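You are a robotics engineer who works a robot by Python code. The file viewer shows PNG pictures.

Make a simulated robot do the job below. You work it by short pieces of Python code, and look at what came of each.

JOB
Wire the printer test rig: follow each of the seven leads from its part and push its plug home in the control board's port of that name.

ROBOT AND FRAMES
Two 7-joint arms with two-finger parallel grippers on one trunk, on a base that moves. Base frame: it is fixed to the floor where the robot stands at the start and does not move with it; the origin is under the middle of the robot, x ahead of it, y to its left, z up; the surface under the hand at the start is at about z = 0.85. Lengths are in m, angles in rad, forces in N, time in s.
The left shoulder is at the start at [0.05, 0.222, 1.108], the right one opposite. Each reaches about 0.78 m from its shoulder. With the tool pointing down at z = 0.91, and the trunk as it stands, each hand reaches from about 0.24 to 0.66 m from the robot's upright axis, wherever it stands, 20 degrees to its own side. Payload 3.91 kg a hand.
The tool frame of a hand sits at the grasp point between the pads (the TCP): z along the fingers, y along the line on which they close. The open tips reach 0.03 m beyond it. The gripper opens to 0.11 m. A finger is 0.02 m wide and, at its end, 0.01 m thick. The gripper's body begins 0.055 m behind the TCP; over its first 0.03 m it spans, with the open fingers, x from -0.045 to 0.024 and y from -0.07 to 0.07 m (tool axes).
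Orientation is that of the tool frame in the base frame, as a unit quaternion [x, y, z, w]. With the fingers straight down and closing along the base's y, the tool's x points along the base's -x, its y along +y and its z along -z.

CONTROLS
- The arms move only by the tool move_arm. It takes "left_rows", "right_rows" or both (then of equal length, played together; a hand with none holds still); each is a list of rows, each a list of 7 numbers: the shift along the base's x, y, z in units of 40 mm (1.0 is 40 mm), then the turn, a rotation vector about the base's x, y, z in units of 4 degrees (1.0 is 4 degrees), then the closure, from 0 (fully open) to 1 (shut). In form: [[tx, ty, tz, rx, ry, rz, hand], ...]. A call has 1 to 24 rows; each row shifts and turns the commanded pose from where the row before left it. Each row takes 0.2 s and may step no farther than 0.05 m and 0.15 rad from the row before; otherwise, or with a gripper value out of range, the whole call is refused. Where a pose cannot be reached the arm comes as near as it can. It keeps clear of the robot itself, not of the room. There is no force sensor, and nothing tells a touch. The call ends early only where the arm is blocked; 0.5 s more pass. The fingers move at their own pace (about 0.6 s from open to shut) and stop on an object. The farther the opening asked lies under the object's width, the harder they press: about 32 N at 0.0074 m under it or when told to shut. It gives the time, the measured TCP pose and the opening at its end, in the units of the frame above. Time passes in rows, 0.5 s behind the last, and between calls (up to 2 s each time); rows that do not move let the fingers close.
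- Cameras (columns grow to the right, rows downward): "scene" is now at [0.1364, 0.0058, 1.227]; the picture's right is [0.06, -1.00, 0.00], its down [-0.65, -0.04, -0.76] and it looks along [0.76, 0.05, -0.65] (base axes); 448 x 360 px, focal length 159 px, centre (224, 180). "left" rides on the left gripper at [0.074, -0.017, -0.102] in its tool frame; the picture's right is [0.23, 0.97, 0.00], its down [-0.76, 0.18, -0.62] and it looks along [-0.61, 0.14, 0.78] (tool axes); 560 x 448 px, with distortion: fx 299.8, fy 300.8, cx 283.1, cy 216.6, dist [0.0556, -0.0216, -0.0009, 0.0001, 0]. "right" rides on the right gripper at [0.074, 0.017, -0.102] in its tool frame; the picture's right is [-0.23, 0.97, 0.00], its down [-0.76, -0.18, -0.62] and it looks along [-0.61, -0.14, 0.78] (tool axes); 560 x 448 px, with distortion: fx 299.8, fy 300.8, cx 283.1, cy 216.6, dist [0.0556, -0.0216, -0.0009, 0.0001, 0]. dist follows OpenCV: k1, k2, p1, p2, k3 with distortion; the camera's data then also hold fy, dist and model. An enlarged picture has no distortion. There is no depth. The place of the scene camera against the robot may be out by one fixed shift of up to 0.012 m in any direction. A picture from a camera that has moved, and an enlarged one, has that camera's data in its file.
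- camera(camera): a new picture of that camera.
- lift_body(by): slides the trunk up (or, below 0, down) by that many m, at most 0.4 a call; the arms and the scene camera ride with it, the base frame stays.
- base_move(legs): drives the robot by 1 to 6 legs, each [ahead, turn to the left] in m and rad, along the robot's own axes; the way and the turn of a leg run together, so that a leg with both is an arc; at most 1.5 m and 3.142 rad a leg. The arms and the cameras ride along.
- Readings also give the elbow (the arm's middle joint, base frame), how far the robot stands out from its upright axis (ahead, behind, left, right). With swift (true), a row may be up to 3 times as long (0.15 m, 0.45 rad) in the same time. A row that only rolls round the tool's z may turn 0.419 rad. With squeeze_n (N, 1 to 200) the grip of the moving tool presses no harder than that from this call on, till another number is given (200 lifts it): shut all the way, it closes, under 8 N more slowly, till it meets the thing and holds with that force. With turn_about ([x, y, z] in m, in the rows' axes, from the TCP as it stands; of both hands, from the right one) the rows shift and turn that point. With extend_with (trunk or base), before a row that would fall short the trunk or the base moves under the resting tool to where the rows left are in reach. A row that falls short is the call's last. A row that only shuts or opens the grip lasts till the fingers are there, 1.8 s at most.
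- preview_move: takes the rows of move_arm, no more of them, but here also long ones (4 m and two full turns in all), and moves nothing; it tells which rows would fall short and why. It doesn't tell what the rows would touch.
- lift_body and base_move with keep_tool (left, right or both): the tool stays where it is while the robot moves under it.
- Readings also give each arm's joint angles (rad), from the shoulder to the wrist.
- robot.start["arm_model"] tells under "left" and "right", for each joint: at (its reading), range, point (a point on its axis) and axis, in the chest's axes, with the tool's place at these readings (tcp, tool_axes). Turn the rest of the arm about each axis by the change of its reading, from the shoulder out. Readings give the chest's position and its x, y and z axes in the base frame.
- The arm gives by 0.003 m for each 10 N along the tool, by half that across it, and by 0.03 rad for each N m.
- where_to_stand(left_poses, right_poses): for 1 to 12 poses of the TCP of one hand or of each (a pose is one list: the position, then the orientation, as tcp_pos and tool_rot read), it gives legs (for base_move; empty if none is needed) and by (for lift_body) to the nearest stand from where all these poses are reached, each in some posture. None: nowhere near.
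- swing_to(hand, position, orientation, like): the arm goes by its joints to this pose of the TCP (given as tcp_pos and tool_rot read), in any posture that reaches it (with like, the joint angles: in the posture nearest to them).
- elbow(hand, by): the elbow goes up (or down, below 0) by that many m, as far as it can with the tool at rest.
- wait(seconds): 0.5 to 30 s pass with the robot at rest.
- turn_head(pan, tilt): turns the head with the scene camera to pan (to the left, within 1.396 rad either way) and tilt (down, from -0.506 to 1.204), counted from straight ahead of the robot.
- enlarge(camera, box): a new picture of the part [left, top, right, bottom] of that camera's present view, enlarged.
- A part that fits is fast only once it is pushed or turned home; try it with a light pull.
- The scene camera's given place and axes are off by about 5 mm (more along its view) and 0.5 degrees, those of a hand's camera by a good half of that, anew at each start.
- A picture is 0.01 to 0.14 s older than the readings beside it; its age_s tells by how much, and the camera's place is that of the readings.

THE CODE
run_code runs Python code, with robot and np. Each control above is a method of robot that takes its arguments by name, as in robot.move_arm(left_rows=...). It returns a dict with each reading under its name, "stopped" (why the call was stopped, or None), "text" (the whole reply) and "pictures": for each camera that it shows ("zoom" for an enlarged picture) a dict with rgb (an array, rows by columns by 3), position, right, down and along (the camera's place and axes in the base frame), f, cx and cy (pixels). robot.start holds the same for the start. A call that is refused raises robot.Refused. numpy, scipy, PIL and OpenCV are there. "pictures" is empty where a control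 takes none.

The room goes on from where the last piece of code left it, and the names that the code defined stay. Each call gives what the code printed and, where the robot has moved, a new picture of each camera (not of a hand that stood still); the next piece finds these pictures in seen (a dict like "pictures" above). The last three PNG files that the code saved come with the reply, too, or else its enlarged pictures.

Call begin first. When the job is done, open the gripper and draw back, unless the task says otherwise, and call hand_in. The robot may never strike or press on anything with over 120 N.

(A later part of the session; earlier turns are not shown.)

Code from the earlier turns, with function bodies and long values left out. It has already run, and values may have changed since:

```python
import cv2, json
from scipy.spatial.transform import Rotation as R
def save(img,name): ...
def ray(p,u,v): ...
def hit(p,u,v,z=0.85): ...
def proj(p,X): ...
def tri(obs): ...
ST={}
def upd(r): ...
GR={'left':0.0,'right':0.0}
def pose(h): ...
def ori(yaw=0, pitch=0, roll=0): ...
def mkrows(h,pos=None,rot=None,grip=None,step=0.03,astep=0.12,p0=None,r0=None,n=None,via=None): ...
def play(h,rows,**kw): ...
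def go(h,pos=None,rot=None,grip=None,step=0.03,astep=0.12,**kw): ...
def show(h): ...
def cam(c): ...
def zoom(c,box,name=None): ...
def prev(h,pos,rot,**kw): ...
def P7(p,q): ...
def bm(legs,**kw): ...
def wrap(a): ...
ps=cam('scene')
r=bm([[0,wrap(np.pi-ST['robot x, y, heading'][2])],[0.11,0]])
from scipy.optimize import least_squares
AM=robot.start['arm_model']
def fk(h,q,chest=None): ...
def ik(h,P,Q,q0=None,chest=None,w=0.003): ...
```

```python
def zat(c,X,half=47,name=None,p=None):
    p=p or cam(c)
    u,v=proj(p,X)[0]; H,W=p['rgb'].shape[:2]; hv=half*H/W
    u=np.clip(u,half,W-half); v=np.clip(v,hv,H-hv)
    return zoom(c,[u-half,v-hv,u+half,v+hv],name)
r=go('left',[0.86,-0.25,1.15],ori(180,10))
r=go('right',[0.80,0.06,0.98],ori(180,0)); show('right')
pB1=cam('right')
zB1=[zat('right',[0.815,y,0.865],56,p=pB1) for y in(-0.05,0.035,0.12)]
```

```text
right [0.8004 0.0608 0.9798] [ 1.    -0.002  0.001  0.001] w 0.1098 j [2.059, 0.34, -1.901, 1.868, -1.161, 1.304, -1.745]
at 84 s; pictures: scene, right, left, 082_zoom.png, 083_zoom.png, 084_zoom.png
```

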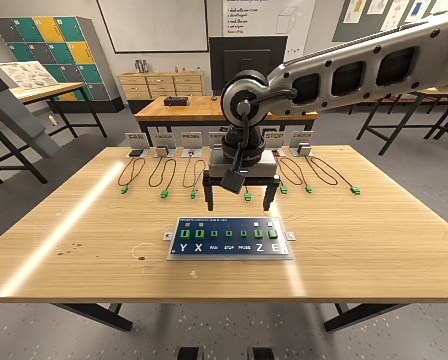

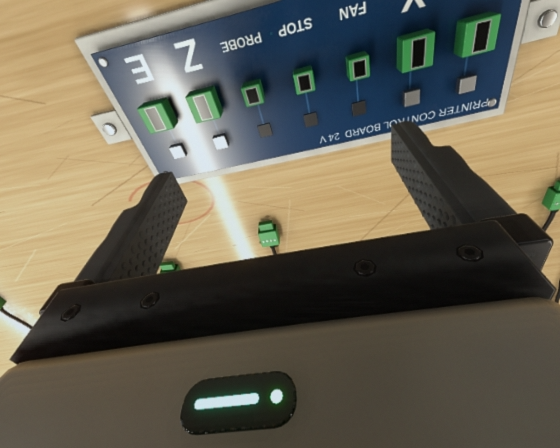

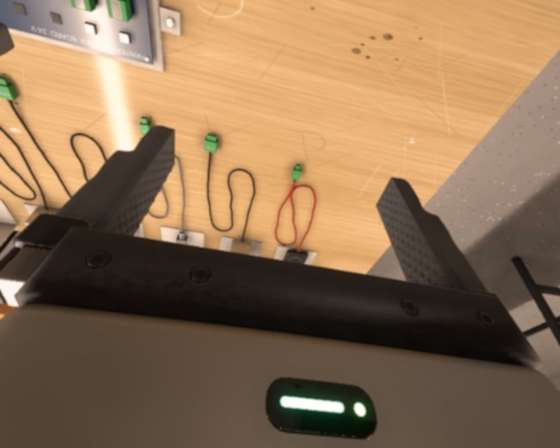

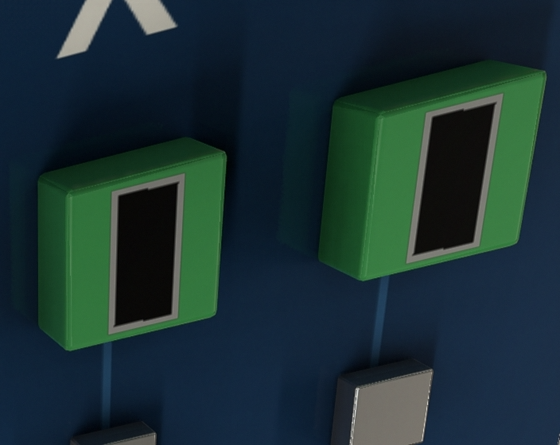

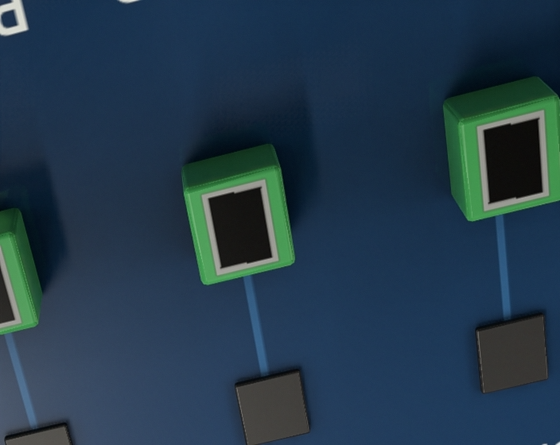

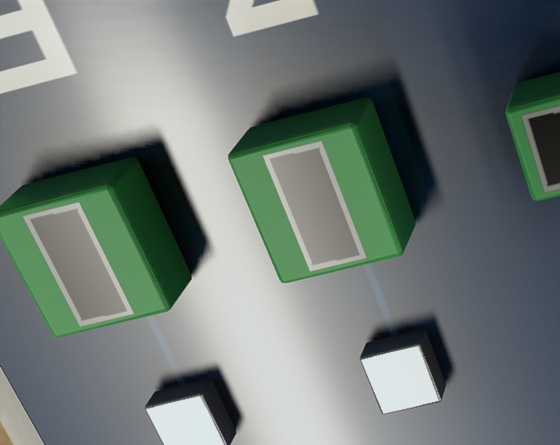

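```python
r=go('right',[0.775,-0.02,0.925],ori(180,0)); show('right')
pB2=cam('right')
zB2=[zat('right',[0.812,y,0.86],47,p=pB2) for y in(-0.07,-0.035,0.0)]
```

```text
right [ 0.7752 -0.0221  0.9239] [ 1.     0.002 -0.001 -0.001] w 0.1098 j [1.913, 0.042, -1.939, 1.569, -1.21, 1.241, -1.747]
at 85 s; pictures: scene, right, 088_zoom.png, 089_zoom.png, 090_zoom.png
```

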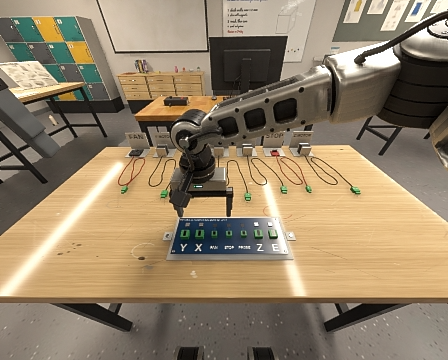

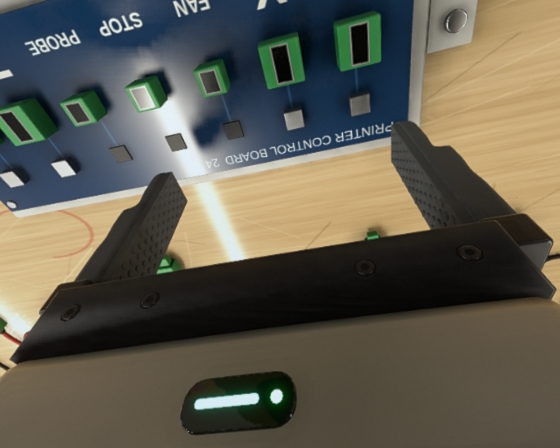

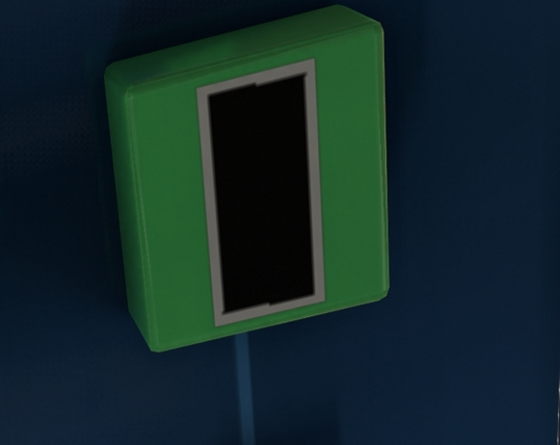

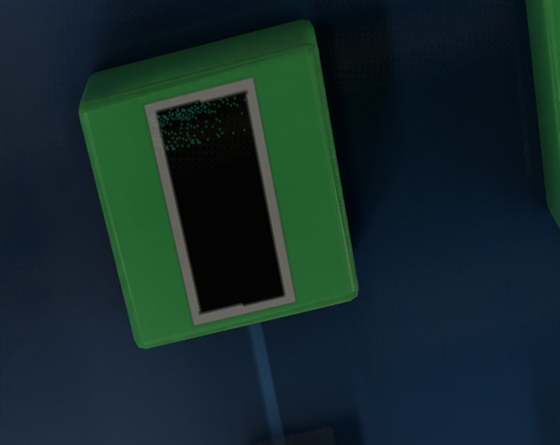

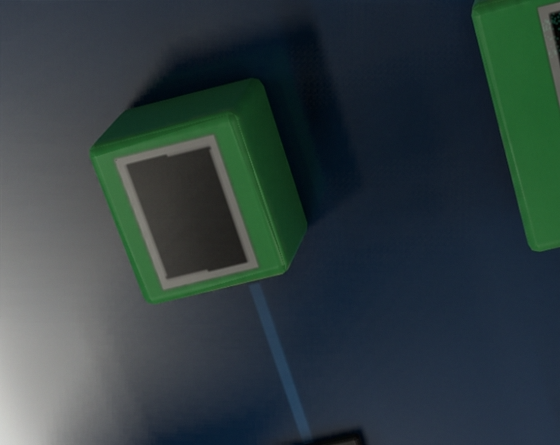

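```python
np.set_printoptions(suppress=True,precision=4,linewidth=150)
def tris(pa,A,pb,B):
    out=[]
    for a,b in zip(A,B):
        X,e=tri([(pa,*a),(pb,*b)]); out.append(X); print('  ',X,round(e[0]*1000,2))
    return np.array(out)
print('Y');cY=tris(zB1[0],[(426,112),(503,94),(480,246),(407,263)],zB2[0],[(196,87),(315,58),(325,300),(215,326)])
print('X');cX=tris(zB1[0],[(112,190),(184,174),(179,318),(108,335)],zB2[1],[(145,105),(254,78),(296,301),(193,325)])
print('FAN');cF=tris(zB1[1],[(477,125),(544,110),(549,196),(485,210)],zB2[2],[(114,159),(216,135),(258,266),(163,290)])
zt=cY[:,2].mean()
print('Y inner',[hit(zB2[0],u,v,zt) for u,v in[(208,95),(307,73),(314,296),(223,314)]])
print('Y top',[hit(zB2[0],u,v,zt) for u,v in[(124,88),(383,22),(389,296),(150,352)]])
print('F inner',[hit(zB2[2],u,v,zt) for u,v in[(126,165),(210,146),(248,261),(168,280)]])
print('F top',[hit(zB2[2],u,v,zt) for u,v in[(91,150),(234,112),(286,273),(147,304)]])
print('Y base',tri([(zB1[0],333,101),(zB2[0],105,68)]))
print('screw',tri([(pB1,548,19),(pB2,456,21)]))
r=go('right',[0.66,0.09,0.97],ori(180,0)); r=go('right',[0.625,0.09,0.92],ori(180,0)); show('right')
pC1=cam('right'); zC1=zat('right',[0.635,0.09,0.848],47,p=pC1)
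```

```text
Y
   [ 0.8249 -0.0623  0.8725] 0.11
   [ 0.8248 -0.0708  0.8726] 0.08
   [ 0.8087 -0.0706  0.8731] 0.03
   [ 0.8087 -0.0622  0.8729] 0.05
X
   [ 0.8249 -0.027   0.8713] 0.16
   [ 0.8247 -0.0355  0.8713] 0.07
   [ 0.8086 -0.0354  0.8721] 0.0
   [ 0.8085 -0.0268  0.8716] 0.03
FAN
   [0.822  0.0087 0.8709] 0.11
   [0.8217 0.0002 0.8706] 0.06
   [0.8115 0.0004 0.8711] 0.06
   [0.8116 0.0087 0.8711] 0.07
Y inner [array([ 0.8242, -0.0631,  0.8728]), array([ 0.824 , -0.0701,  0.8728]), array([ 0.8091, -0.0698,  0.8728]), array([ 0.8094, -0.0629,  0.8728])]
Y top [array([ 0.826 , -0.0572,  0.8728]), array([ 0.8259, -0.0755,  0.8728]), array([ 0.8078, -0.0754,  0.8728]), array([ 0.8079, -0.0571,  0.8728])]
F inner [array([0.8215, 0.0074, 0.8728]), array([0.8214, 0.0004, 0.8728]), array([0.8125, 0.0006, 0.8728]), array([0.8125, 0.0075, 0.8728])]
F top [array([0.8232, 0.0097, 0.8728]), array([ 0.8233, -0.0023,  0.8728]), array([ 0.8109, -0.0021,  0.8728]), array([0.8111, 0.0099, 0.8728])]
Y base (array([ 0.8257, -0.0575,  0.8591]), [0.000124829471642543, 0.00012482947164266792])
screw (array([ 0.812 , -0.1139,  0.8552]), [5.813716987058226e-05, 5.813716987055121e-05])
right [0.625  0.0884 0.9179] [1.    0.004 0.002 0.   ] w 0.1098 j [1.775, 0.166, -1.965, 1.061, -1.21, 1.368, -2.335]
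at 88 s; pictures: scene, right, 095_zoom.png
```

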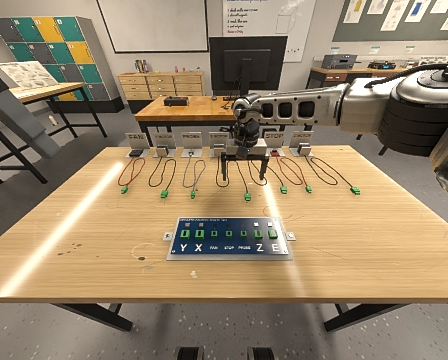

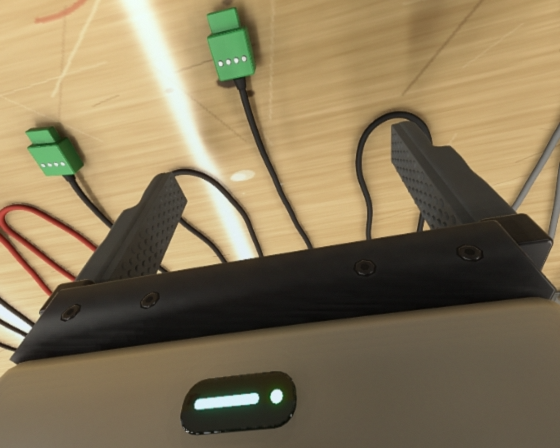

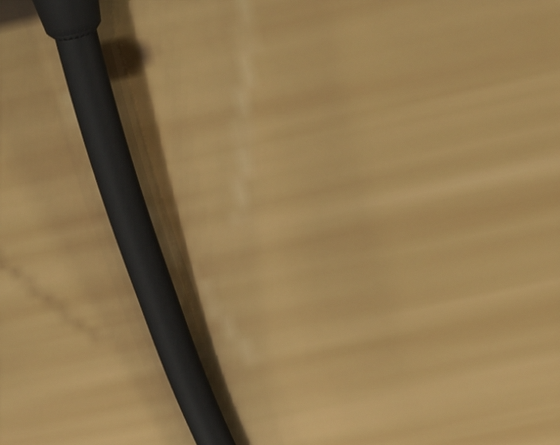

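```python
zC1=zoom('right',[175,2,287,92],'c1.png')
r=go('right',[0.685,0.06,0.92],ori(180,0)); show('right')
pC2=cam('right'); X0=hit(pC1,231,48,0.857); print(X0)
zC2=zat('right',X0,47,'c2.png',p=pC2)
```

```text
right [0.6845 0.0608 0.9205] [ 1.    -0.002 -0.003 -0.001] w 0.1098 j [1.841, 0.213, -1.962, 1.377, -1.243, 1.307, -2.072]
[0.6773 0.1021 0.857 ]
at 89 s; pictures: scene, right, c1.png, c2.png
```

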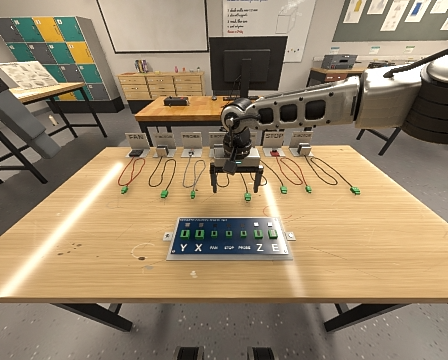

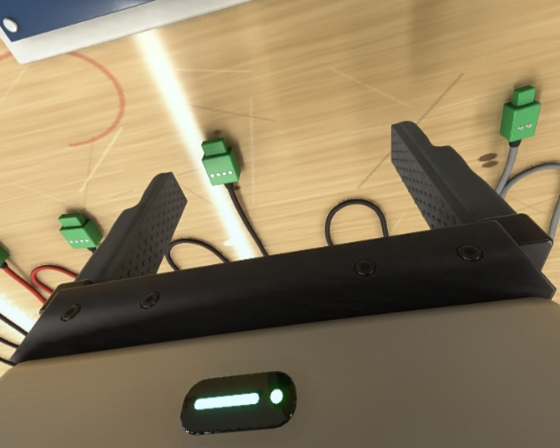

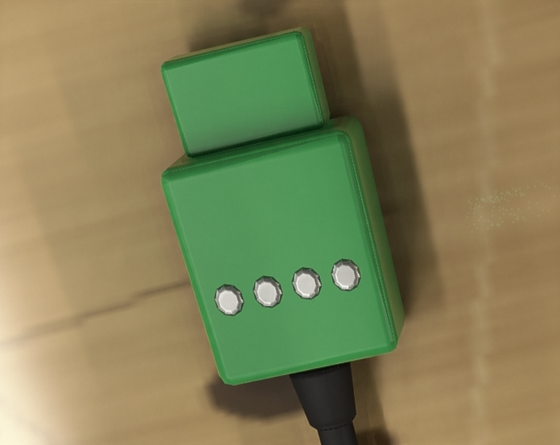

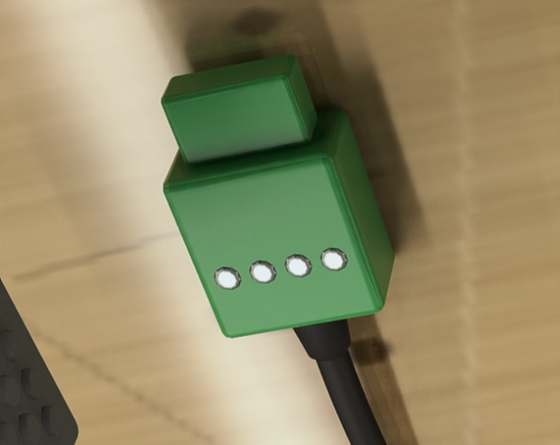

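```python
print('screws');s=tris(zC1,[(229,300),(267,292),(306,283),(345,275)],zC2,[(227,278),(262,271),(298,265),(334,258)])
print('body top');b=tris(zC1,[(162,178),(342,131),(397,350),(223,385)],zC2,[(163,187),(329,153),(384,310),(226,338)])
print('nose top');n=tris(zC1,[(161,66),(300,30),(324,125),(187,158)],zC2,[(161,101),(285,74),(310,139),(187,164)])
print('lower');l=tris(zC1,[(357,117),(311,27),(405,313)],zC2,[(344,109),(295,54),(395,262)])
def grip(h,g,n=1,**kw): return play(h,[[0,0,0,0,0,0,float(g)]]*n,**kw)
r=go('right',[0.72,0.12,0.97],ori(180,0))
r=grip('right',0.72); show('right')
r=go('left',[0.76,-0.09,0.97],R.from_euler('z',90,degrees=True)*ori(0,45)); show('left')
```

```text
screws
   [0.6724 0.1093 0.8579] 0.35
   [0.6722 0.1055 0.8576] 0.32
   [0.6722 0.1014 0.8578] 0.28
   [0.672  0.0976 0.8575] 0.25
body top
   [0.6836 0.1122 0.8566] 0.37
   [0.6834 0.0942 0.8567] 0.14
   [0.6642 0.0946 0.857 ] 0.28
   [0.665  0.1127 0.8572] 0.23
nose top
   [0.6919 0.1094 0.8546] 0.33
   [0.6917 0.0961 0.8545] 0.33
   [0.6841 0.0963 0.854 ] 0.32
   [0.6844 0.1098 0.854 ] 0.31
lower
   [0.6834 0.0939 0.8467] 0.25
   [0.6915 0.0958 0.8496] 0.42
   [0.666  0.0937 0.85  ] 0.18
right [0.7191 0.1208 0.9724] [1.    0.    0.001 0.001] w 0.0313 j [1.983, 0.447, -1.95, 1.642, -1.206, 1.365, -2.056]
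left [ 0.7603 -0.0907  0.969 ] [ 0.6532 -0.6522 -0.2721 -0.2721] w 0.1098 j [1.599, 1.037, -1.621, 1.943, 2.142, -0.949, -0.855]
at 94 s; pictures: scene, right, left
```

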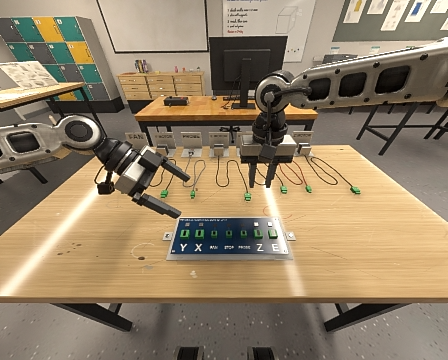

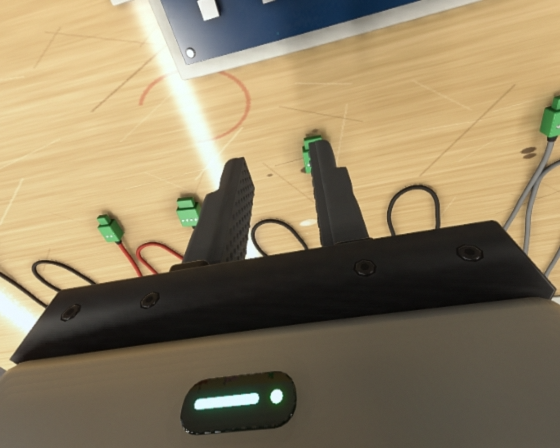

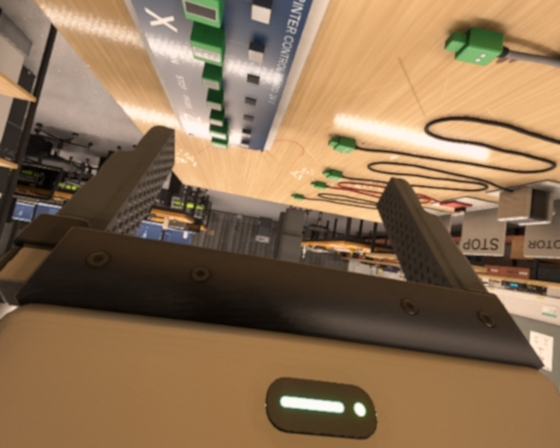

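```python
r=go('right',[0.73,0.05,0.93],ori(180,0)); show('right')
P,Q=pose('right')
pl=cam('left'); zf=zat('left',P+Q.apply([0,0.016,0.015]),47,'f1.png',p=pl)
ps=cam('scene'); zs=zat('scene',P+Q.apply([0,0,0.01]),37,'f2.png',p=ps)
Pl,Ql=pose('left')
zs2=zat('scene',Pl+Ql.apply([0,0,-0.04]),60,'f3.png',p=ps)
```

```text
right [0.7309 0.0493 0.9284] [1.    0.    0.001 0.   ] w 0.0313 j [1.899, 0.237, -1.96, 1.573, -1.234, 1.279, -1.92]
at 95 s; pictures: scene, right, f1.png, f2.png, f3.png
```

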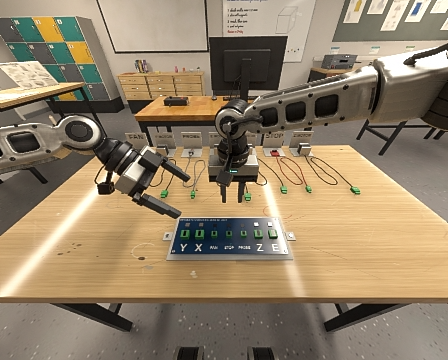

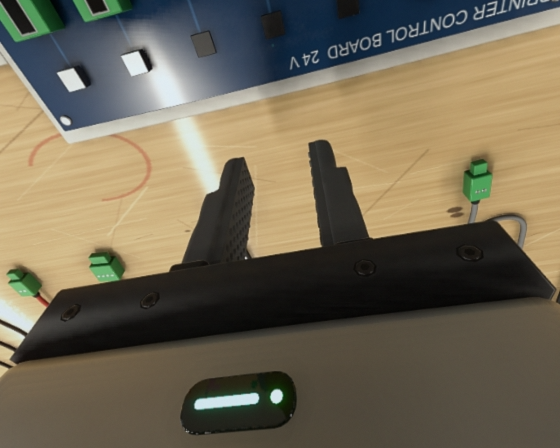

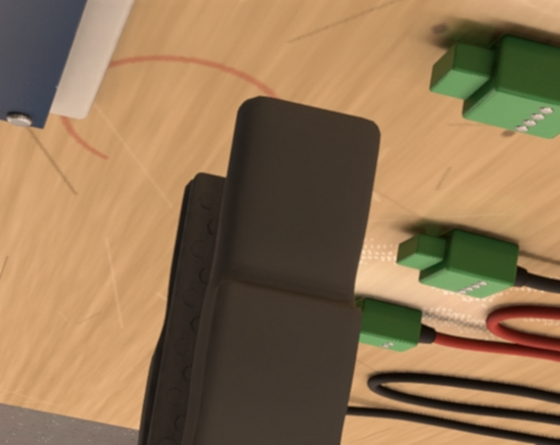

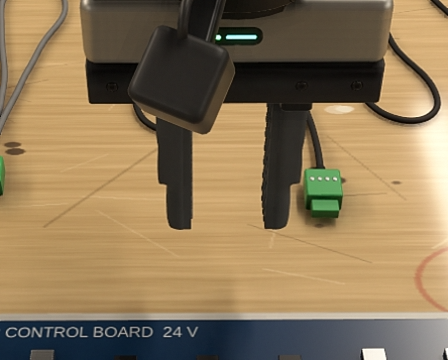

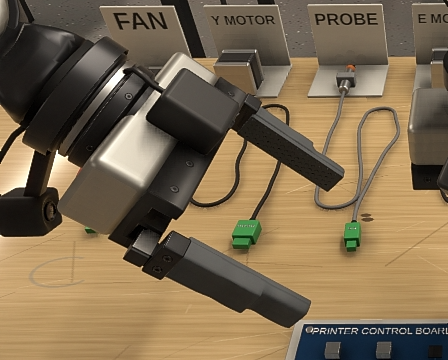

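```python
def hitplane(p,u,v,X0,nrm):
    o,d=ray(p,u,v); return o+d*((np.array(X0)-o)@nrm)/(d@nrm)
def totool(h,X): P,Q=pose(h); return Q.inv().apply(np.array(X)-P)
P,Q=pose('right'); ty=Q.apply([0,1,0])
for uv in[(260,97),(368,120),(238,115),(381,135),(220,280),(355,300)]:
    print(uv,totool('right',hitplane(zf,*uv,P+ty*0.022,ty)))
pr=cam('right')
zo=zat('right',P+Q.apply([0,0,0.025]),60,'f1.png',p=pr)
def overlay(p,segs,name=None,img=None):
    im=(p['rgb'] if img is None else img).copy()
    for pts,col in segs:
        uv=proj(p,np.array(pts)); cv2.polylines(im,[np.round(uv*16).astype(np.int32)],False,col,1,cv2.LINE_AA,4)
    if name: save(im,name)
    return im
w=ST['right_width']/2
segs=[([P+Q.apply([x,s*w,z]) for x,z in[(0.01,0),(0.01,0.03),(-0.01,0.03),(-0.01,0)]],(255,0,0)) for s in(-1,1)]
overlay(zo,segs,'f1.png');overlay(zf,segs,'f2.png');overlay(zs,segs,'f3.png');
```

```text
(260, 97) [0.0069 0.022  0.0304]
(368, 120) [-0.0091  0.022   0.0305]
(238, 115) [0.0096 0.022  0.0271]
(381, 135) [-0.0113  0.022   0.0287]
(220, 280) [0.0083 0.022  0.0031]
(355, 300) [-0.0113  0.022   0.0042]
at 95 s; pictures: f1.png, f2.png, f3.png
```

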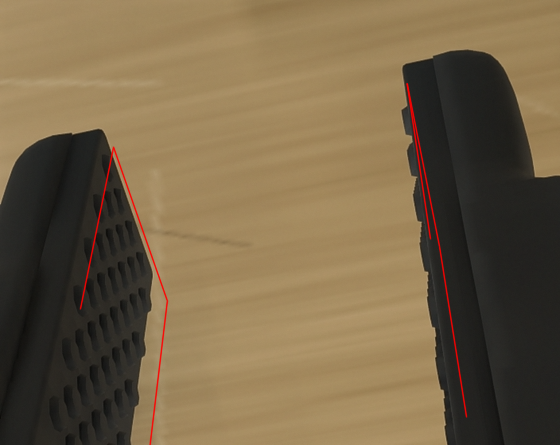

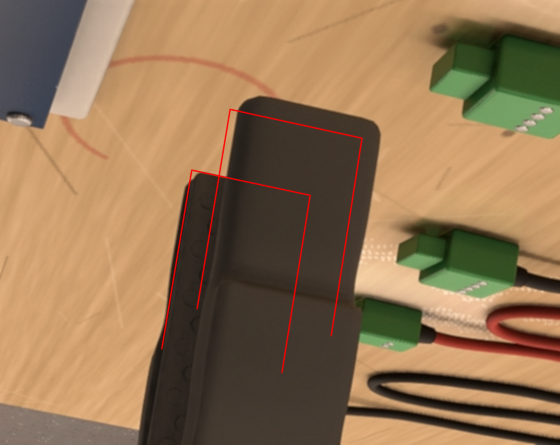

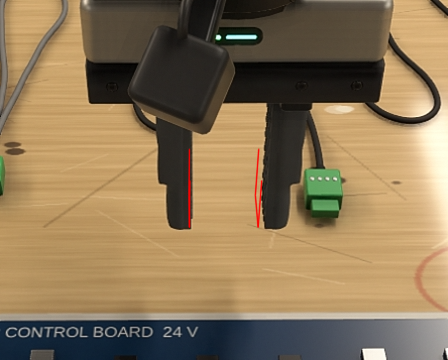

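```python
r=go('left',[0.86,-0.25,1.05],ori(180,0))
r=go('right',[0.86,0.28,1.05],ori(180,0))
ps=cam('scene')
zL=zoom('scene',[105,140,235,215]); zR=zoom('scene',[215,140,375,215])
# top-down mosaic
xs=np.arange(0.40,0.90,0.001); ys=np.arange(-0.38,0.48,0.001)
G=np.stack([*np.meshgrid(xs,ys,indexing='ij'),np.full((len(xs),len(ys)),0.84)],-1)
def warp(p,G):
    uv=proj(p,G.reshape(-1,3)).reshape(G.shape[0],G.shape[1],2).astype(np.float32)
    return cv2.remap(p['rgb'],uv[...,0],uv[...,1],cv2.INTER_LINEAR)
a=warp(ps,G)
for z in(zL,zR):
    b=warp(z,G); m=warp(dict(z,rgb=np.full_like(z['rgb'],255)),G)[...,0]==255; a[m]=b[m]
save(a,'top.png')
cum=np.zeros(3);P0,Q0=pose('right')
for d in[(0,0,0),(0,0,-.002),(0,0,-.002),(0.002,0,0),(0.002,0,0),(0,0.002,0),(0,0.002,0),(0,0,0),(0,0,0),(-0.02,0,0),(0,-.02,0),(0,0,.02),(0.0005,0,0),(0.0005,0,0)]:
    cum+=d; play('right',[list(np.array(d)/0.04)+[0,0,0,GR['right']]])
    P,Q=pose('right'); print(d,((P-P0-cum)*1000).round(1),((Q*Q0.inv()).as_rotvec()*1000).round(1),ST['chest position'])
```

```text
(0, 0, 0) [ 0.1  0.2 -0.1] [-0.  0. -2.] [1.1739, 0.0278, 1.1091]
(0, 0, -0.002) [-0.1 -0.2 -0. ] [-0.  0. -2.] [1.1739, 0.0279, 1.1091]
(0, 0, -0.002) [-0.7 -0.5  0.1] [-0.  0. -2.] [1.1739, 0.0279, 1.1091]
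(0.002, 0, 0) [-1.6  1.2  0.1] [-0.  0. -2.] [1.174, 0.0279, 1.1091]
(0.002, 0, 0) [0.9 1.4 0.2] [-0.  0. -2.] [1.174, 0.0279, 1.1091]
(0, 0.002, 0) [-0.6 -0.1  1.2] [-0.  0. -2.] [1.1739, 0.0279, 1.1091]
(0, 0.002, 0) [-1.5  0.2  0.2] [0. 0. 0.] [1.1739, 0.0279, 1.1091]
(0, 0, 0) [-1.5  0.1  0.3] [-0.  0. -2.] [1.1739, 0.0279, 1.1091]
(0, 0, 0) [-1.5  0.1  0.2] [-0.  0. -2.] [1.1739, 0.0279, 1.1091]
(-0.02, 0, 0) [-0.4 -0.1  0.3] [-0. -2. -2.] [1.1741, 0.0279, 1.1091]
(0, -0.02, 0) [-0.5  1.6  1.1] [ 2.  0. -2.] [1.1731, 0.0282, 1.1072]
(0, 0, 0.02) [-1.   0.8  0.3] [-0.  0. -2.] [1.1731, 0.028, 1.1072]
(0.0005, 0, 0) [-1.3  0.9  0.4] [-0.  0. -2.] [1.1731, 0.028, 1.1072]
(0.0005, 0, 0) [-0.5  1.5  1.3] [-0.  0. -2.] [1.1731, 0.0281, 1.1072]
at 108 s; pictures: scene, right, left, top.png
```

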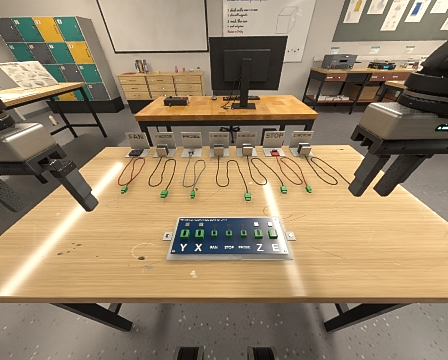

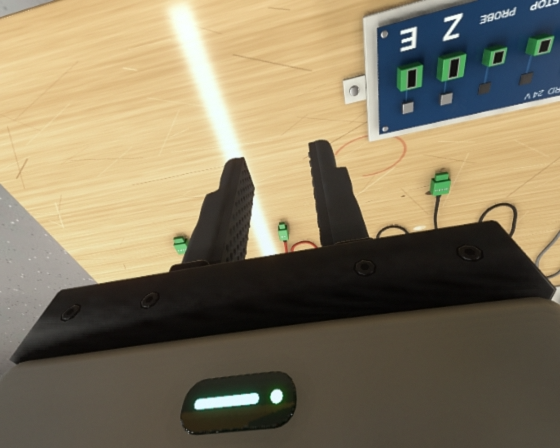

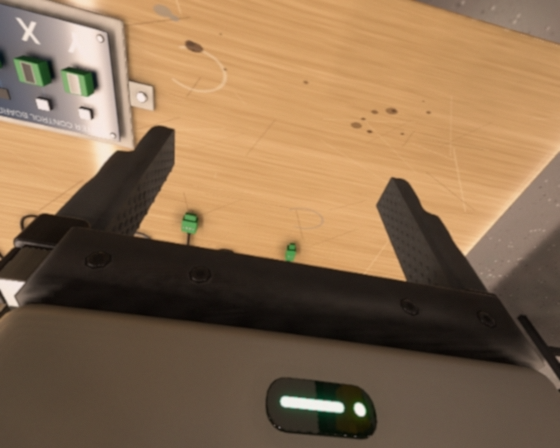

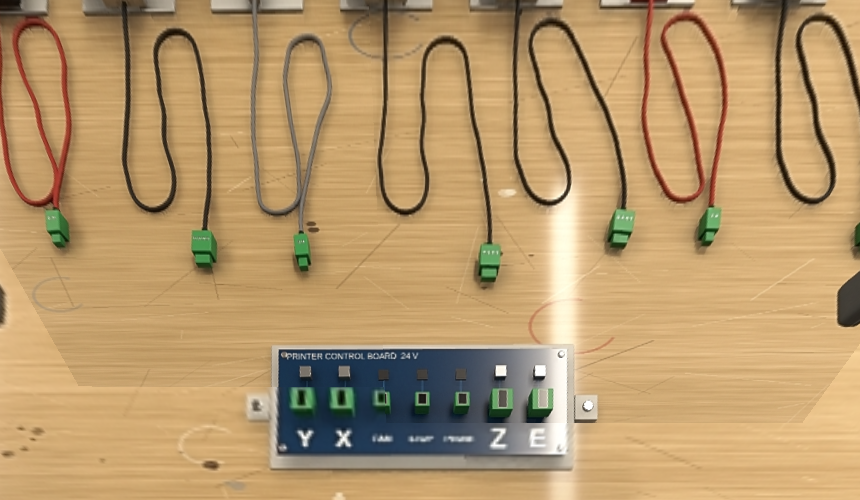

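```python
CMD={}
def sync(h,n=6):
    Ps=[];Qs=[]
    for i in range(n):
        s=1 if i%2==0 else -1
        play(h,[[0,0,s*0.05,0,0,0,GR[h]]]); P,Q=pose(h); Ps.append(P-np.array([0,0,0.002*(i%2==0)]));Qs.append(Q.as_quat())
    CMD[h]=(np.mean(Ps,0),R.from_quat(Qs).mean()); print('sync',h,CMD[h][0],np.std(Ps,0)*1000)
def mv(h,pos=None,rot=None,grip=None,step=0.02,astep=0.1,about=None,quiet=False,**kw):
    """move commanded pose; about: tool-frame point that travels straight"""
    P0,Q0=CMD[h]; P1=P0 if pos is None else np.array(pos,float); Q1=Q0 if rot is None else rot
    ab=np.zeros(3) if about is None else np.array(about,float)
    A0=P0+Q0.apply(ab);A1=P1+Q1.apply(ab); rv=(Q1*Q0.inv()).as_rotvec()
    n=int(max(1,np.ceil(max(np.linalg.norm(A1-A0),np.linalg.norm(P1-P0))/step),np.ceil(np.linalg.norm(rv)/astep)))
    g=GR[h] if grip is None else grip; rows=[];Pp=P0
    for i in range(1,n+1):
        Qi=R.from_rotvec(rv*i/n)*Q0; Pi=A0+(A1-A0)*i/n-Qi.apply(ab)
        rows.append([float(x) for x in list((Pi-Pp)/0.04)+list(np.degrees(rv)/n/4)+[g]]); Pp=Pi
    r=play(h,rows,**kw); CMD[h]=(P1,Q1)
    P,Q=pose(h); e=(P-P1)*1000; ea=np.degrees((Q*Q1.inv()).as_rotvec())
    bad=r.get('stopped') or 'short' in r['text'] or 'blocked' in r['text']
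    if bad: print('!!',[l for l in r['text'].split('\n') if 'short' in l or 'block' in l or 'stop' in l.lower()])
    if not quiet or bad: print(h,'cmd',P1,'err mm',e.round(1),'deg',ea.round(1),'w',ST[h+'_width'],'j',np.round(ST[h+'_joint angles'],2))
    if bad: raise RuntimeError('move fell short')
    return r
def rel(h,d,**kw): return mv(h,CMD[h][0]+np.array(d,float),**kw)
def gw(w): return float(np.clip(1-w/0.1105,0,1))
# plug model: frame origin = centre of body's front face; x nose, y width, z screws side
BIG=dict(L=0.020,W=0.018,T=0.011,N=0.0085,Wn=0.014,Tn=0.006)
SMALL=dict(L=0.020,W=0.012,T=0.011,N=0.0085,Wn=0.008,Tn=0.006)
def boxes(m):
    b=np.array([[x,y*m['W']/2,z*m['T']/2] for x in(-m['L'],0) for y in(-1,1) for z in(-1,1)])
    n=np.array([[x,y*m['Wn']/2,z*m['Tn']/2] for x in(0,m['N']) for y in(-1,1) for z in(-1,1)])
    return b,n
EDG=[(0,1),(0,2),(1,3),(2,3),(4,5),(4,6),(5,7),(6,7),(0,4),(1,5),(2,6),(3,7)]
def plugsegs(m,P,Q,col=(255,0,0)):
    return [([P+Q.apply(B[i]),P+Q.apply(B[j])],col) for B in boxes(m) for i,j in EDG]
def fingsegs(P,Q,w,col=(255,255,0)):
    return [([P+Q.apply([x,s*w/2,z]) for x,z in[(0.01,0),(0.01,0.03),(-0.01,0.03),(-0.01,0)]],col) for s in(-1,1)]
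def green(img):
    f=img.astype(np.float32); r,g,b=f[...,0],f[...,1],f[...,2]
    return ((g>r*1.12+3)&(g>b*1.12+3))
def sil(p,m,P,Q,ss=1):
    H,W=p['rgb'].shape[:2]; im=np.zeros((H,W),np.uint8)
    for B in boxes(m):
        uv=proj(p,P+Q.apply(B)); hull=cv2.convexHull(np.round(uv*16).astype(np.int32))
        cv2.fillConvexPoly(im,hull,255,cv2.LINE_AA,4)
    return im.astype(np.float32)/255
def Rz(d): return R.from_euler('z',d,degrees=True)
def Rx(d): return R.from_euler('x',d,degrees=True)
def Ry(d): return R.from_euler('y',d,degrees=True)
from scipy.optimize import minimize
def fit_table(p,m,P0,yaw0,zt):
    M=cv2.GaussianBlur(green(p['rgb']).astype(np.float32),(0,0),2)
    def mk(x): return np.array([P0[0]+x[0]/1000,P0[1]+x[1]/1000,zt+m['T']/2]),Rz(yaw0+x[2]*3)
    def f(x): return ((cv2.GaussianBlur(sil(p,m,*mk(x)),(0,0),2)-M)**2).sum()
    x=np.zeros(3)
    for k in range(2):
        s=minimize(f,x,method='Nelder-Mead',options=dict(initial_simplex=np.vstack([x,x+np.eye(3)*2]),xatol=0.02,fatol=1)); x=s.x
    P,Q=mk(x); return P,yaw0+x[2]*3,s.fun/M.sum()
for z in(zC1,zC2):
    P,yaw,e=fit_table(z,BIG,[0.684,0.103],0,0.847); print(P,yaw,e)
    overlay(z,plugsegs(BIG,P,Rz(yaw)),'o%d.png'%(z is zC2))
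def toolat(tip,Q): return np.array(tip)-Q.apply([0,0,0.03])
def lean(nyaw,th): # plug nose yaw; tool +x toward nose; fingers lean toward nose by th
    return Rz(nyaw)*Ry(-th)*ori(180,0)
for nm,tip,Q in[('pick',[0.674,0.103,0.85],lean(0,0)),('stage',[0.70,0.08,0.85],lean(90,0)),('lean',[0.70,0.08,0.857],lean(90,55)),('ins',[0.816,0.14,0.885],ori(90,35))]:
    q,e=ik('left',toolat(tip,Q),Q); print(nm,q,round(e,4))
```

```text
[0.6834 0.1026 0.8525] -1.9193248657458284 0.07936775146467957
[0.6841 0.103  0.8525] -2.5675445520007543 0.06794087308084422
pick [ 1.6249 -0.1316 -1.8265  0.9499  1.7697 -1.3893  1.0587] 0.0002
stage [ 1.6968 -0.0139 -1.8958  1.2063  1.8121 -1.315   2.7408] 0.0001
lean [ 1.471   0.5206 -1.8388  1.5289  2.4076 -0.557   1.9794] 0.0001
ins [ 1.5474  0.3346 -1.6872  1.9024  1.5059 -0.8501  0.0055] 0.0001
at 108 s; pictures: o0.png, o1.png
```

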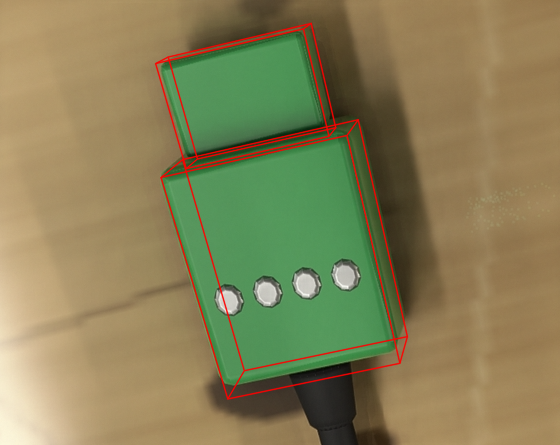

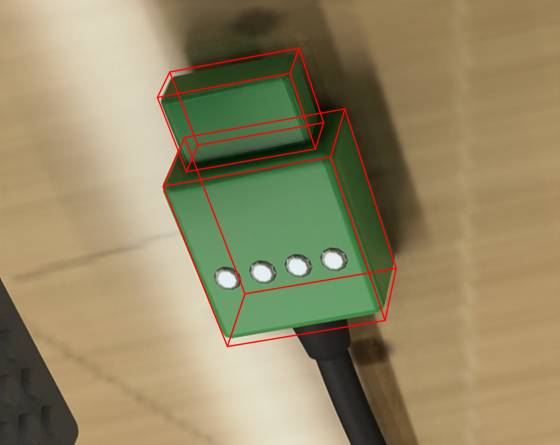

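```python
def fitdims(ps,m0,P0,yaw0,zt):
    Ms=[cv2.GaussianBlur(green(p['rgb']).astype(np.float32),(0,0),2) for p in ps]; keys=['L','W','T','N','Wn','Tn']
    def f(x):
        m={k:m0[k]+x[i]/1000 for i,k in enumerate(keys)}; out=[]
        for j,(p,M) in enumerate(zip(ps,Ms)):
            P=np.array([P0[0]+x[7+2*j]/1000,P0[1]+x[8+2*j]/1000,zt+m['T']/2])
            out.append((cv2.GaussianBlur(sil(p,m,P,Rz(yaw0+x[6]*3)),(0,0),2)-M)[::2,::2].ravel())
        return np.concatenate(out)
    x=np.zeros(7+2*len(ps))
    for it in range(8):
        r0=f(x); J=np.stack([(f(x+0.15*e)-f(x-0.15*e))/0.3 for e in np.eye(len(x))],1)
        x=x-np.linalg.solve(J.T@J+np.eye(len(x))*1,J.T@r0)
    return {k:round(m0[k]+x[i]/1000,5) for i,k in enumerate(keys)},x
print(fitdims([zC1,zC2],BIG,[0.6838,0.1028],-2,0.847))
sync('left')
r=mv('left',[0.72,-0.12,0.92],ori(180,0),grip=gw(0.02))
r=mv('left',[0.72,-0.12,0.886])
for i in range(12):
    rel('left',[0,0,-0.001],quiet=True); P,Q=pose('left'); d=(P-CMD['left'][0])*1000
    print(round(CMD['left'][0][2]-0.03,4),round(P[2]-0.03,4),d.round(1))
    if d[2]>2.6: break
r=mv('left',[0.72,-0.12,0.92])
```

```text
({'L': np.float64(0.01863), 'W': np.float64(0.01793), 'T': np.float64(0.01169), 'N': np.float64(0.00821), 'Wn': np.float64(0.01336), 'Tn': np.float64(0.00551)}, array([-1.3721, -0.0672,  0.6914, -0.2882, -0.6365, -0.4907,  0.036 , -0.451 , -0.2329,  0.2665,  0.1257]))
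sync left [ 0.8594 -0.2487  1.0501] [0.3636 0.508  0.922 ]
left cmd [ 0.72 -0.12  0.92] err mm [-0.2  0.3  0.2] deg [-0.2 -0.3  0. ] w 0.0198 j [ 1.8   0.64 -1.87  1.73  1.73 -1.39  1.04]
left cmd [ 0.72  -0.12   0.886] err mm [-0.5 -1.  -0.5] deg [-0.2 -0.3  0. ] w 0.0198 j [ 1.73  0.63 -1.89  1.72  1.67 -1.33  1.06]
0.855 0.8555 [-0.3 -1.1  0.5]
0.854 0.8544 [-0.8 -0.6  0.4]
0.853 0.8533 [0.1 0.  0.3]
0.852 0.8527 [-0.2 -1.3  0.7]
0.851 0.8515 [-0.2 -0.1  0.5]
0.85 0.8502 [ 0.8 -1.6  0.2]
0.849 0.8499 [ 0.8 -1.6  0.9]
0.848 0.8499 [ 0.8 -1.6  1.9]
0.847 0.8498 [ 0.9 -1.6  2.8]
left cmd [ 0.72 -0.12  0.92] err mm [0.6 0.2 1.4] deg [-0.1 -0.3  0. ] w 0.0201 j [ 1.82  0.64 -1.88  1.73  1.75 -1.39  1.04]
at 120 s; pictures: scene, left
```

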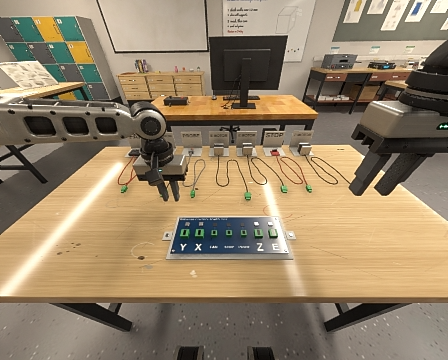

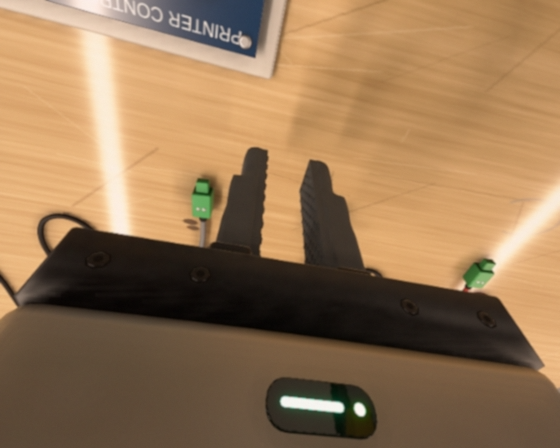

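```python
ZT=0.850
CAMT={'left':np.array([0.074,-0.017,-0.102]),'right':np.array([0.074,0.017,-0.102])}
def snap(h):
    p=dict(cam(h)); p['tool']=pose(h); p['cmd']=CMD.get(h); p['w']=ST[h+'_width']; p['hand']=h; return p
def aimpose(X,Q,dist,off=20):
    # TCP such that X lies at dist from the camera, off degrees from the tool z
    d=np.array([-np.sin(np.radians(off)),0,np.cos(np.radians(off))])
    return np.array(X)-Q.apply(np.array([0.074,0,-0.102])+d*dist)
cal={'left':[],'right':[]}
r=mv('left',[0.76,-0.05,0.98],ori(180,0),grip=0)
B=[0.815,0.04,0.86]
for yaw,pit,dist in[(180,0,0.24),(180,-12,0.22),(215,5,0.22),(180,15,0.27),(140,0,0.21),(110,-10,0.22),(90,0,0.23),(90,35,0.26),(120,25,0.25),(70,20,0.24)]:
    Q=ori(yaw,pit); P=aimpose(B,Q,dist); q,e=ik('left',P,Q)
    print(yaw,pit,P,round(e,4),(P+Q.apply([0,0,0.03]))[2].round(3))
    if e<0.002:
        mv('left',P,Q); cal['left'].append(snap('left'))
save(np.vstack([np.hstack([cv2.resize(p['rgb'],(280,224)) for p in cal['left'][i:i+4]]) for i in(0,4)]),'m.png')
```

```text
left cmd [ 0.76 -0.05  0.98] err mm [-0.7  0.2 -0.1] deg [-0.1 -0.2  0. ] w 0.1097 j [ 1.91  0.49 -1.78  1.79  1.86 -1.47  1.26]
180 0 [0.8231 0.04   0.9835] 0.0 0.954
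left cmd [0.8231 0.04   0.9835] err mm [ 0.8 -0.1  0.6] deg [-0.1 -0.2  0. ] w 0.1097 j [ 1.94  0.24 -1.73  1.84  1.9  -1.42  1.55]
180 -12 [0.7944 0.04   0.9627] 0.0 0.933
left cmd [0.7944 0.04   0.9627] err mm [ 0.1 -0.9 -0.3] deg [-0.2 -0.3 -0. ] w 0.1097 j [ 1.81  0.21 -1.73  1.59  2.01 -1.51  1.34]
215 5 [0.8235 0.0459 0.9642] 0.0001 0.934
left cmd [0.8235 0.0459 0.9642] err mm [ 1.2 -1.2  1.1] deg [-0.1 -0.3  0.1] w 0.1097 j [ 2.02  0.16 -1.85  1.86  1.88 -1.32  2.21]
180 15 [0.872  0.04   1.0018] 0.0 0.973
left cmd [0.872  0.04   1.0018] err mm [ 0.2 -0.2  0.6] deg [-0.4 -0.1 -0.3] w 0.1097 j [ 2.14  0.2  -1.72  2.13  1.78 -1.34  1.88]
140 0 [0.8133 0.0414 0.9553] 0.0001 0.925
left cmd [0.8133 0.0414 0.9553] err mm [0.6 0.5 1.3] deg [-0.4 -0.2 -0.2] w 0.1097 j [ 1.86  0.23 -1.74  1.82  1.83 -1.41  0.84]
110 -10 [0.8092 0.0559 0.9634] 0.0 0.934
left cmd [0.8092 0.0559 0.9634] err mm [ 0.4 -0.1  0.5] deg [-0.6 -0.1 -0.4] w 0.1097 j [ 1.85  0.08 -1.72  1.62  1.89 -1.61  0.28]
90 0 [0.815  0.0353 0.9741] 0.0 0.944
left cmd [0.815  0.0353 0.9741] err mm [ 0.5  0.6 -0. ] deg [-0.2  0.2 -0.3] w 0.1097 j [ 1.84  0.26 -1.66  1.84  1.81 -1.49 -0.02]
90 35 [ 0.815  -0.0539  0.968 ] 0.0001 0.943
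left cmd [ 0.815  -0.0539  0.968 ] err mm [-0.4 -0.1 -0.3] deg [-0.4  0.2 -0.1] w 0.1097 j [ 1.56  0.96 -1.5   2.17  1.82 -1.06 -0.41]
120 25 [ 0.8483 -0.0177  0.9756] 0.0001 0.948
left cmd [ 0.8483 -0.0177  0.9756] err mm [-0.9  0.5  2.2] deg [-0.4  0.2  0.1] w 0.1097 j [ 1.78  0.72 -1.59  2.36  1.5  -1.19  0.64]
70 20 [ 0.798  -0.0068  0.9733] 0.0001 0.945
left cmd [ 0.798  -0.0068  0.9733] err mm [0.4 0.2 0.1] deg [-0.2  0.3  0.1] w 0.1097 j [ 1.65  0.59 -1.53  1.92  1.85 -1.34 -0.6 ]
at 139 s; pictures: scene, left, m.png
```

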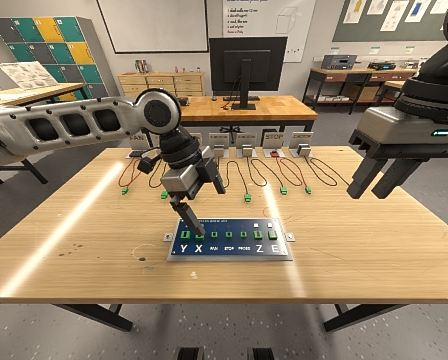

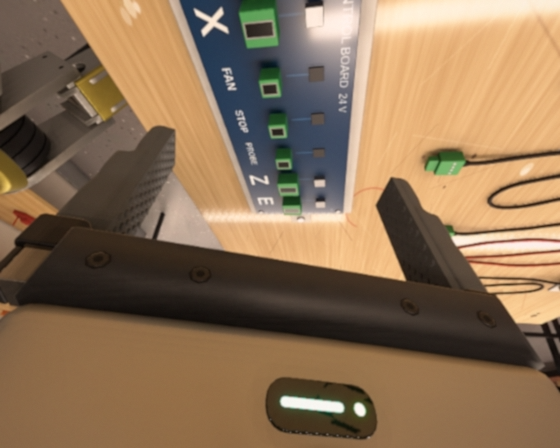

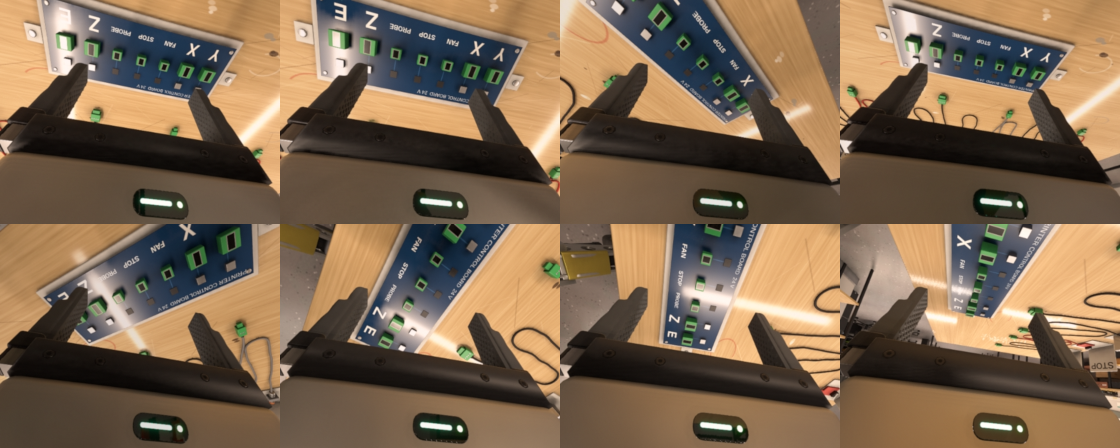

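```python
r=mv('left',[0.82,-0.27,1.03],ori(180,0))
r=go('right',[0.82,0.30,1.15],ori(180,0),grip=0)
qr=ST['right_joint angles']; like=[qr[0],qr[1],qr[2],qr[3],qr[4]+np.pi,-qr[5],qr[6]+np.pi]; print(qr,like)
try:
    r=upd(robot.swing_to(hand='right',position=[0.82,0.30,1.15],orientation=list(map(float,ori(180,0).as_quat())),like=list(map(float,like)))); print(r['text'])
except robot.Refused as e: print('refused',e)
```

```text
left cmd [ 0.82 -0.27  1.03] err mm [ 1.2 -0.4 -0.5] deg [-0.1 -0.2  0. ] w 0.1097 j [ 1.92  1.26 -1.6   2.09  1.82 -1.78  0.86]
[2.45, 1.009, -1.864, 1.845, -0.991, 1.892, -2.281] [2.45, 1.009, -1.864, 1.845, 2.150592653589793, -1.892, 0.860592653589793]
time_s: 150.4
left_tcp_pos: [0.8214, -0.2701, 1.0299]
left_tool_rot: [1.0, -0.001, 0.002, 0.002]
left_width: 0.1097
left_joint angles: [1.934, 1.25, -1.588, 2.082, 1.836, -1.803, 0.862]
left_elbow: [1.0151, -0.4675, 1.1532]
right_tcp_pos: [0.82, 0.3, 1.1499]
right_tool_rot: [1.0, 0.001, 0.0, 0.0]
right_width: 0.11
right_joint angles: [2.436, 1.016, -1.848, 1.85, 2.136, -1.895, 0.86]
right_elbow: [1.0052, 0.4935, 1.2404]
trunk travel left (down, up): [-0.351, 0.132]
robot x, y, heading: [1.1738, 0.0251, 3.137]
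stands out: [0.402, 0.293, 0.561, 0.533]
chest position: [1.173, 0.0296, 1.1106]
chest axes: [[-1.0, 0.0022, 0.0], [-0.0022, -1.0, 0.0001], [0.0, 0.0001, 1.0]]
head pan, tilt: [0.0, 0.698]
at 150 s; pictures: scene, right, left
```

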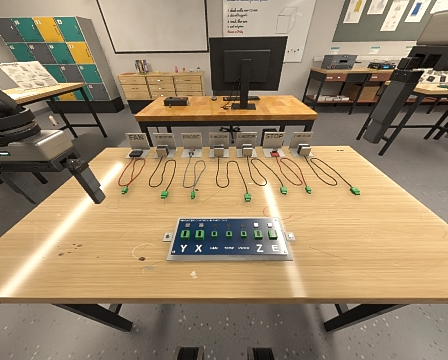

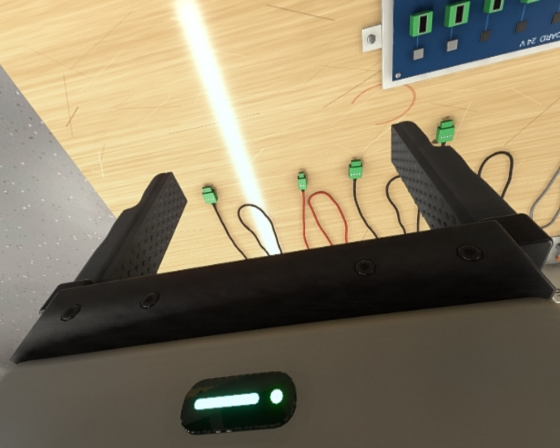

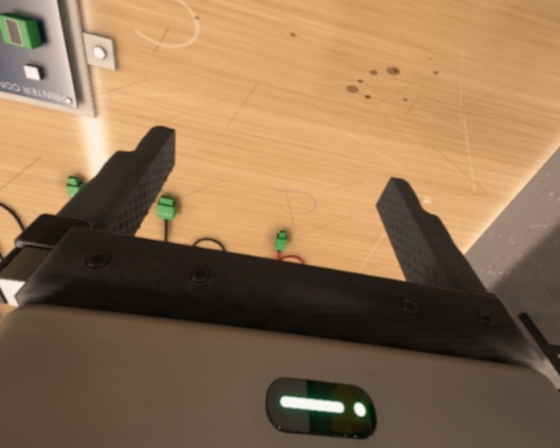

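```python
sync('right')
r=mv('right',[0.80,0.12,1.0],ori(180,0),grip=0)
for yaw,pit,dist in[(180,0,0.24),(180,-12,0.22),(145,5,0.22),(180,15,0.27),(220,0,0.21),(250,-10,0.22),(270,0,0.23),(270,35,0.26),(240,25,0.25),(290,20,0.24)]:
    Q=ori(yaw,pit); P=aimpose(B,Q,dist); q,e=ik('right',P,Q)
    if e<0.002:
        mv('right',P,Q); cal['right'].append(snap('right'))
r=mv('right',[0.82,0.33,1.03],ori(200,0))
```

```text
sync right [0.8199 0.3006 1.15  ] [0.5439 0.2925 0.3682]
right cmd [0.8  0.12 1.  ] err mm [-0.3 -1.8 -0.2] deg [ 0.1 -0.   0.1] w 0.11 j [ 2.12  0.53 -1.92  1.96  2.   -1.36  1.29]
right cmd [0.8231 0.04   0.9835] err mm [-0.7 -1.6  0.1] deg [ 0.1 -0.   0.1] w 0.11 j [ 2.08  0.28 -1.88  1.89  2.   -1.29  1.48]
right cmd [0.7944 0.04   0.9627] err mm [-0.7 -1.   0.2] deg [-0.   0.2  0.1] w 0.11 j [ 1.95  0.24 -1.9   1.65  2.13 -1.39  1.25]
right cmd [0.8235 0.0341 0.9642] err mm [-0.8 -0.8 -0. ] deg [-0.1 -0.2 -0.3] w 0.11 j [ 2.17  0.18 -2.01  1.92  2.   -1.17  2.14]
right cmd [0.872  0.04   1.0018] err mm [-0.4 -2.5 -0.1] deg [ 0.1 -0.1 -0. ] w 0.11 j [ 2.3   0.24 -1.87  2.19  1.86 -1.18  1.83]
right cmd [0.8133 0.0386 0.9553] err mm [ 0.1 -0.9 -0.1] deg [-0.1 -0.   0.2] w 0.11 j [ 2.    0.27 -1.9   1.88  1.92 -1.26  0.78]
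right cmd [0.8092 0.0241 0.9634] err mm [-1.4 -0.9  0.3] deg [-0.   0.   0.1] w 0.11 j [ 1.96  0.13 -1.84  1.69  1.98 -1.49  0.23]
right cmd [0.815  0.0447 0.9741] err mm [ 0.2 -0.9 -0.1] deg [ 0.1 -0.1  0.2] w 0.11 j [ 1.93  0.32 -1.76  1.88  1.88 -1.4  -0.07]
right cmd [0.815  0.1339 0.968 ] err mm [-0.6 -1.8  0.1] deg [0.1 0.4 0.1] w 0.11 j [ 1.7   1.02 -1.66  2.17  1.92 -1.   -0.52]
right cmd [0.8483 0.0977 0.9756] err mm [-0.9 -1.6  0.5] deg [ 0.2 -0.1 -0.1] w 0.11 j [ 1.93  0.8  -1.75  2.38  1.57 -1.08  0.57]
right cmd [0.798  0.0868 0.9733] err mm [ 0.6 -0.8  0.1] deg [-0.1  0.1 -0.2] w 0.11 j [ 1.77  0.65 -1.65  1.94  1.95 -1.27 -0.68]
right cmd [0.82 0.33 1.03] err mm [-0.7 -2.6 -0.9] deg [ 0.2  0.  -0.2] w 0.11 j [ 2.14  1.23 -1.82  2.07  1.88 -1.74  0.49]
at 177 s; pictures: scene, right
```

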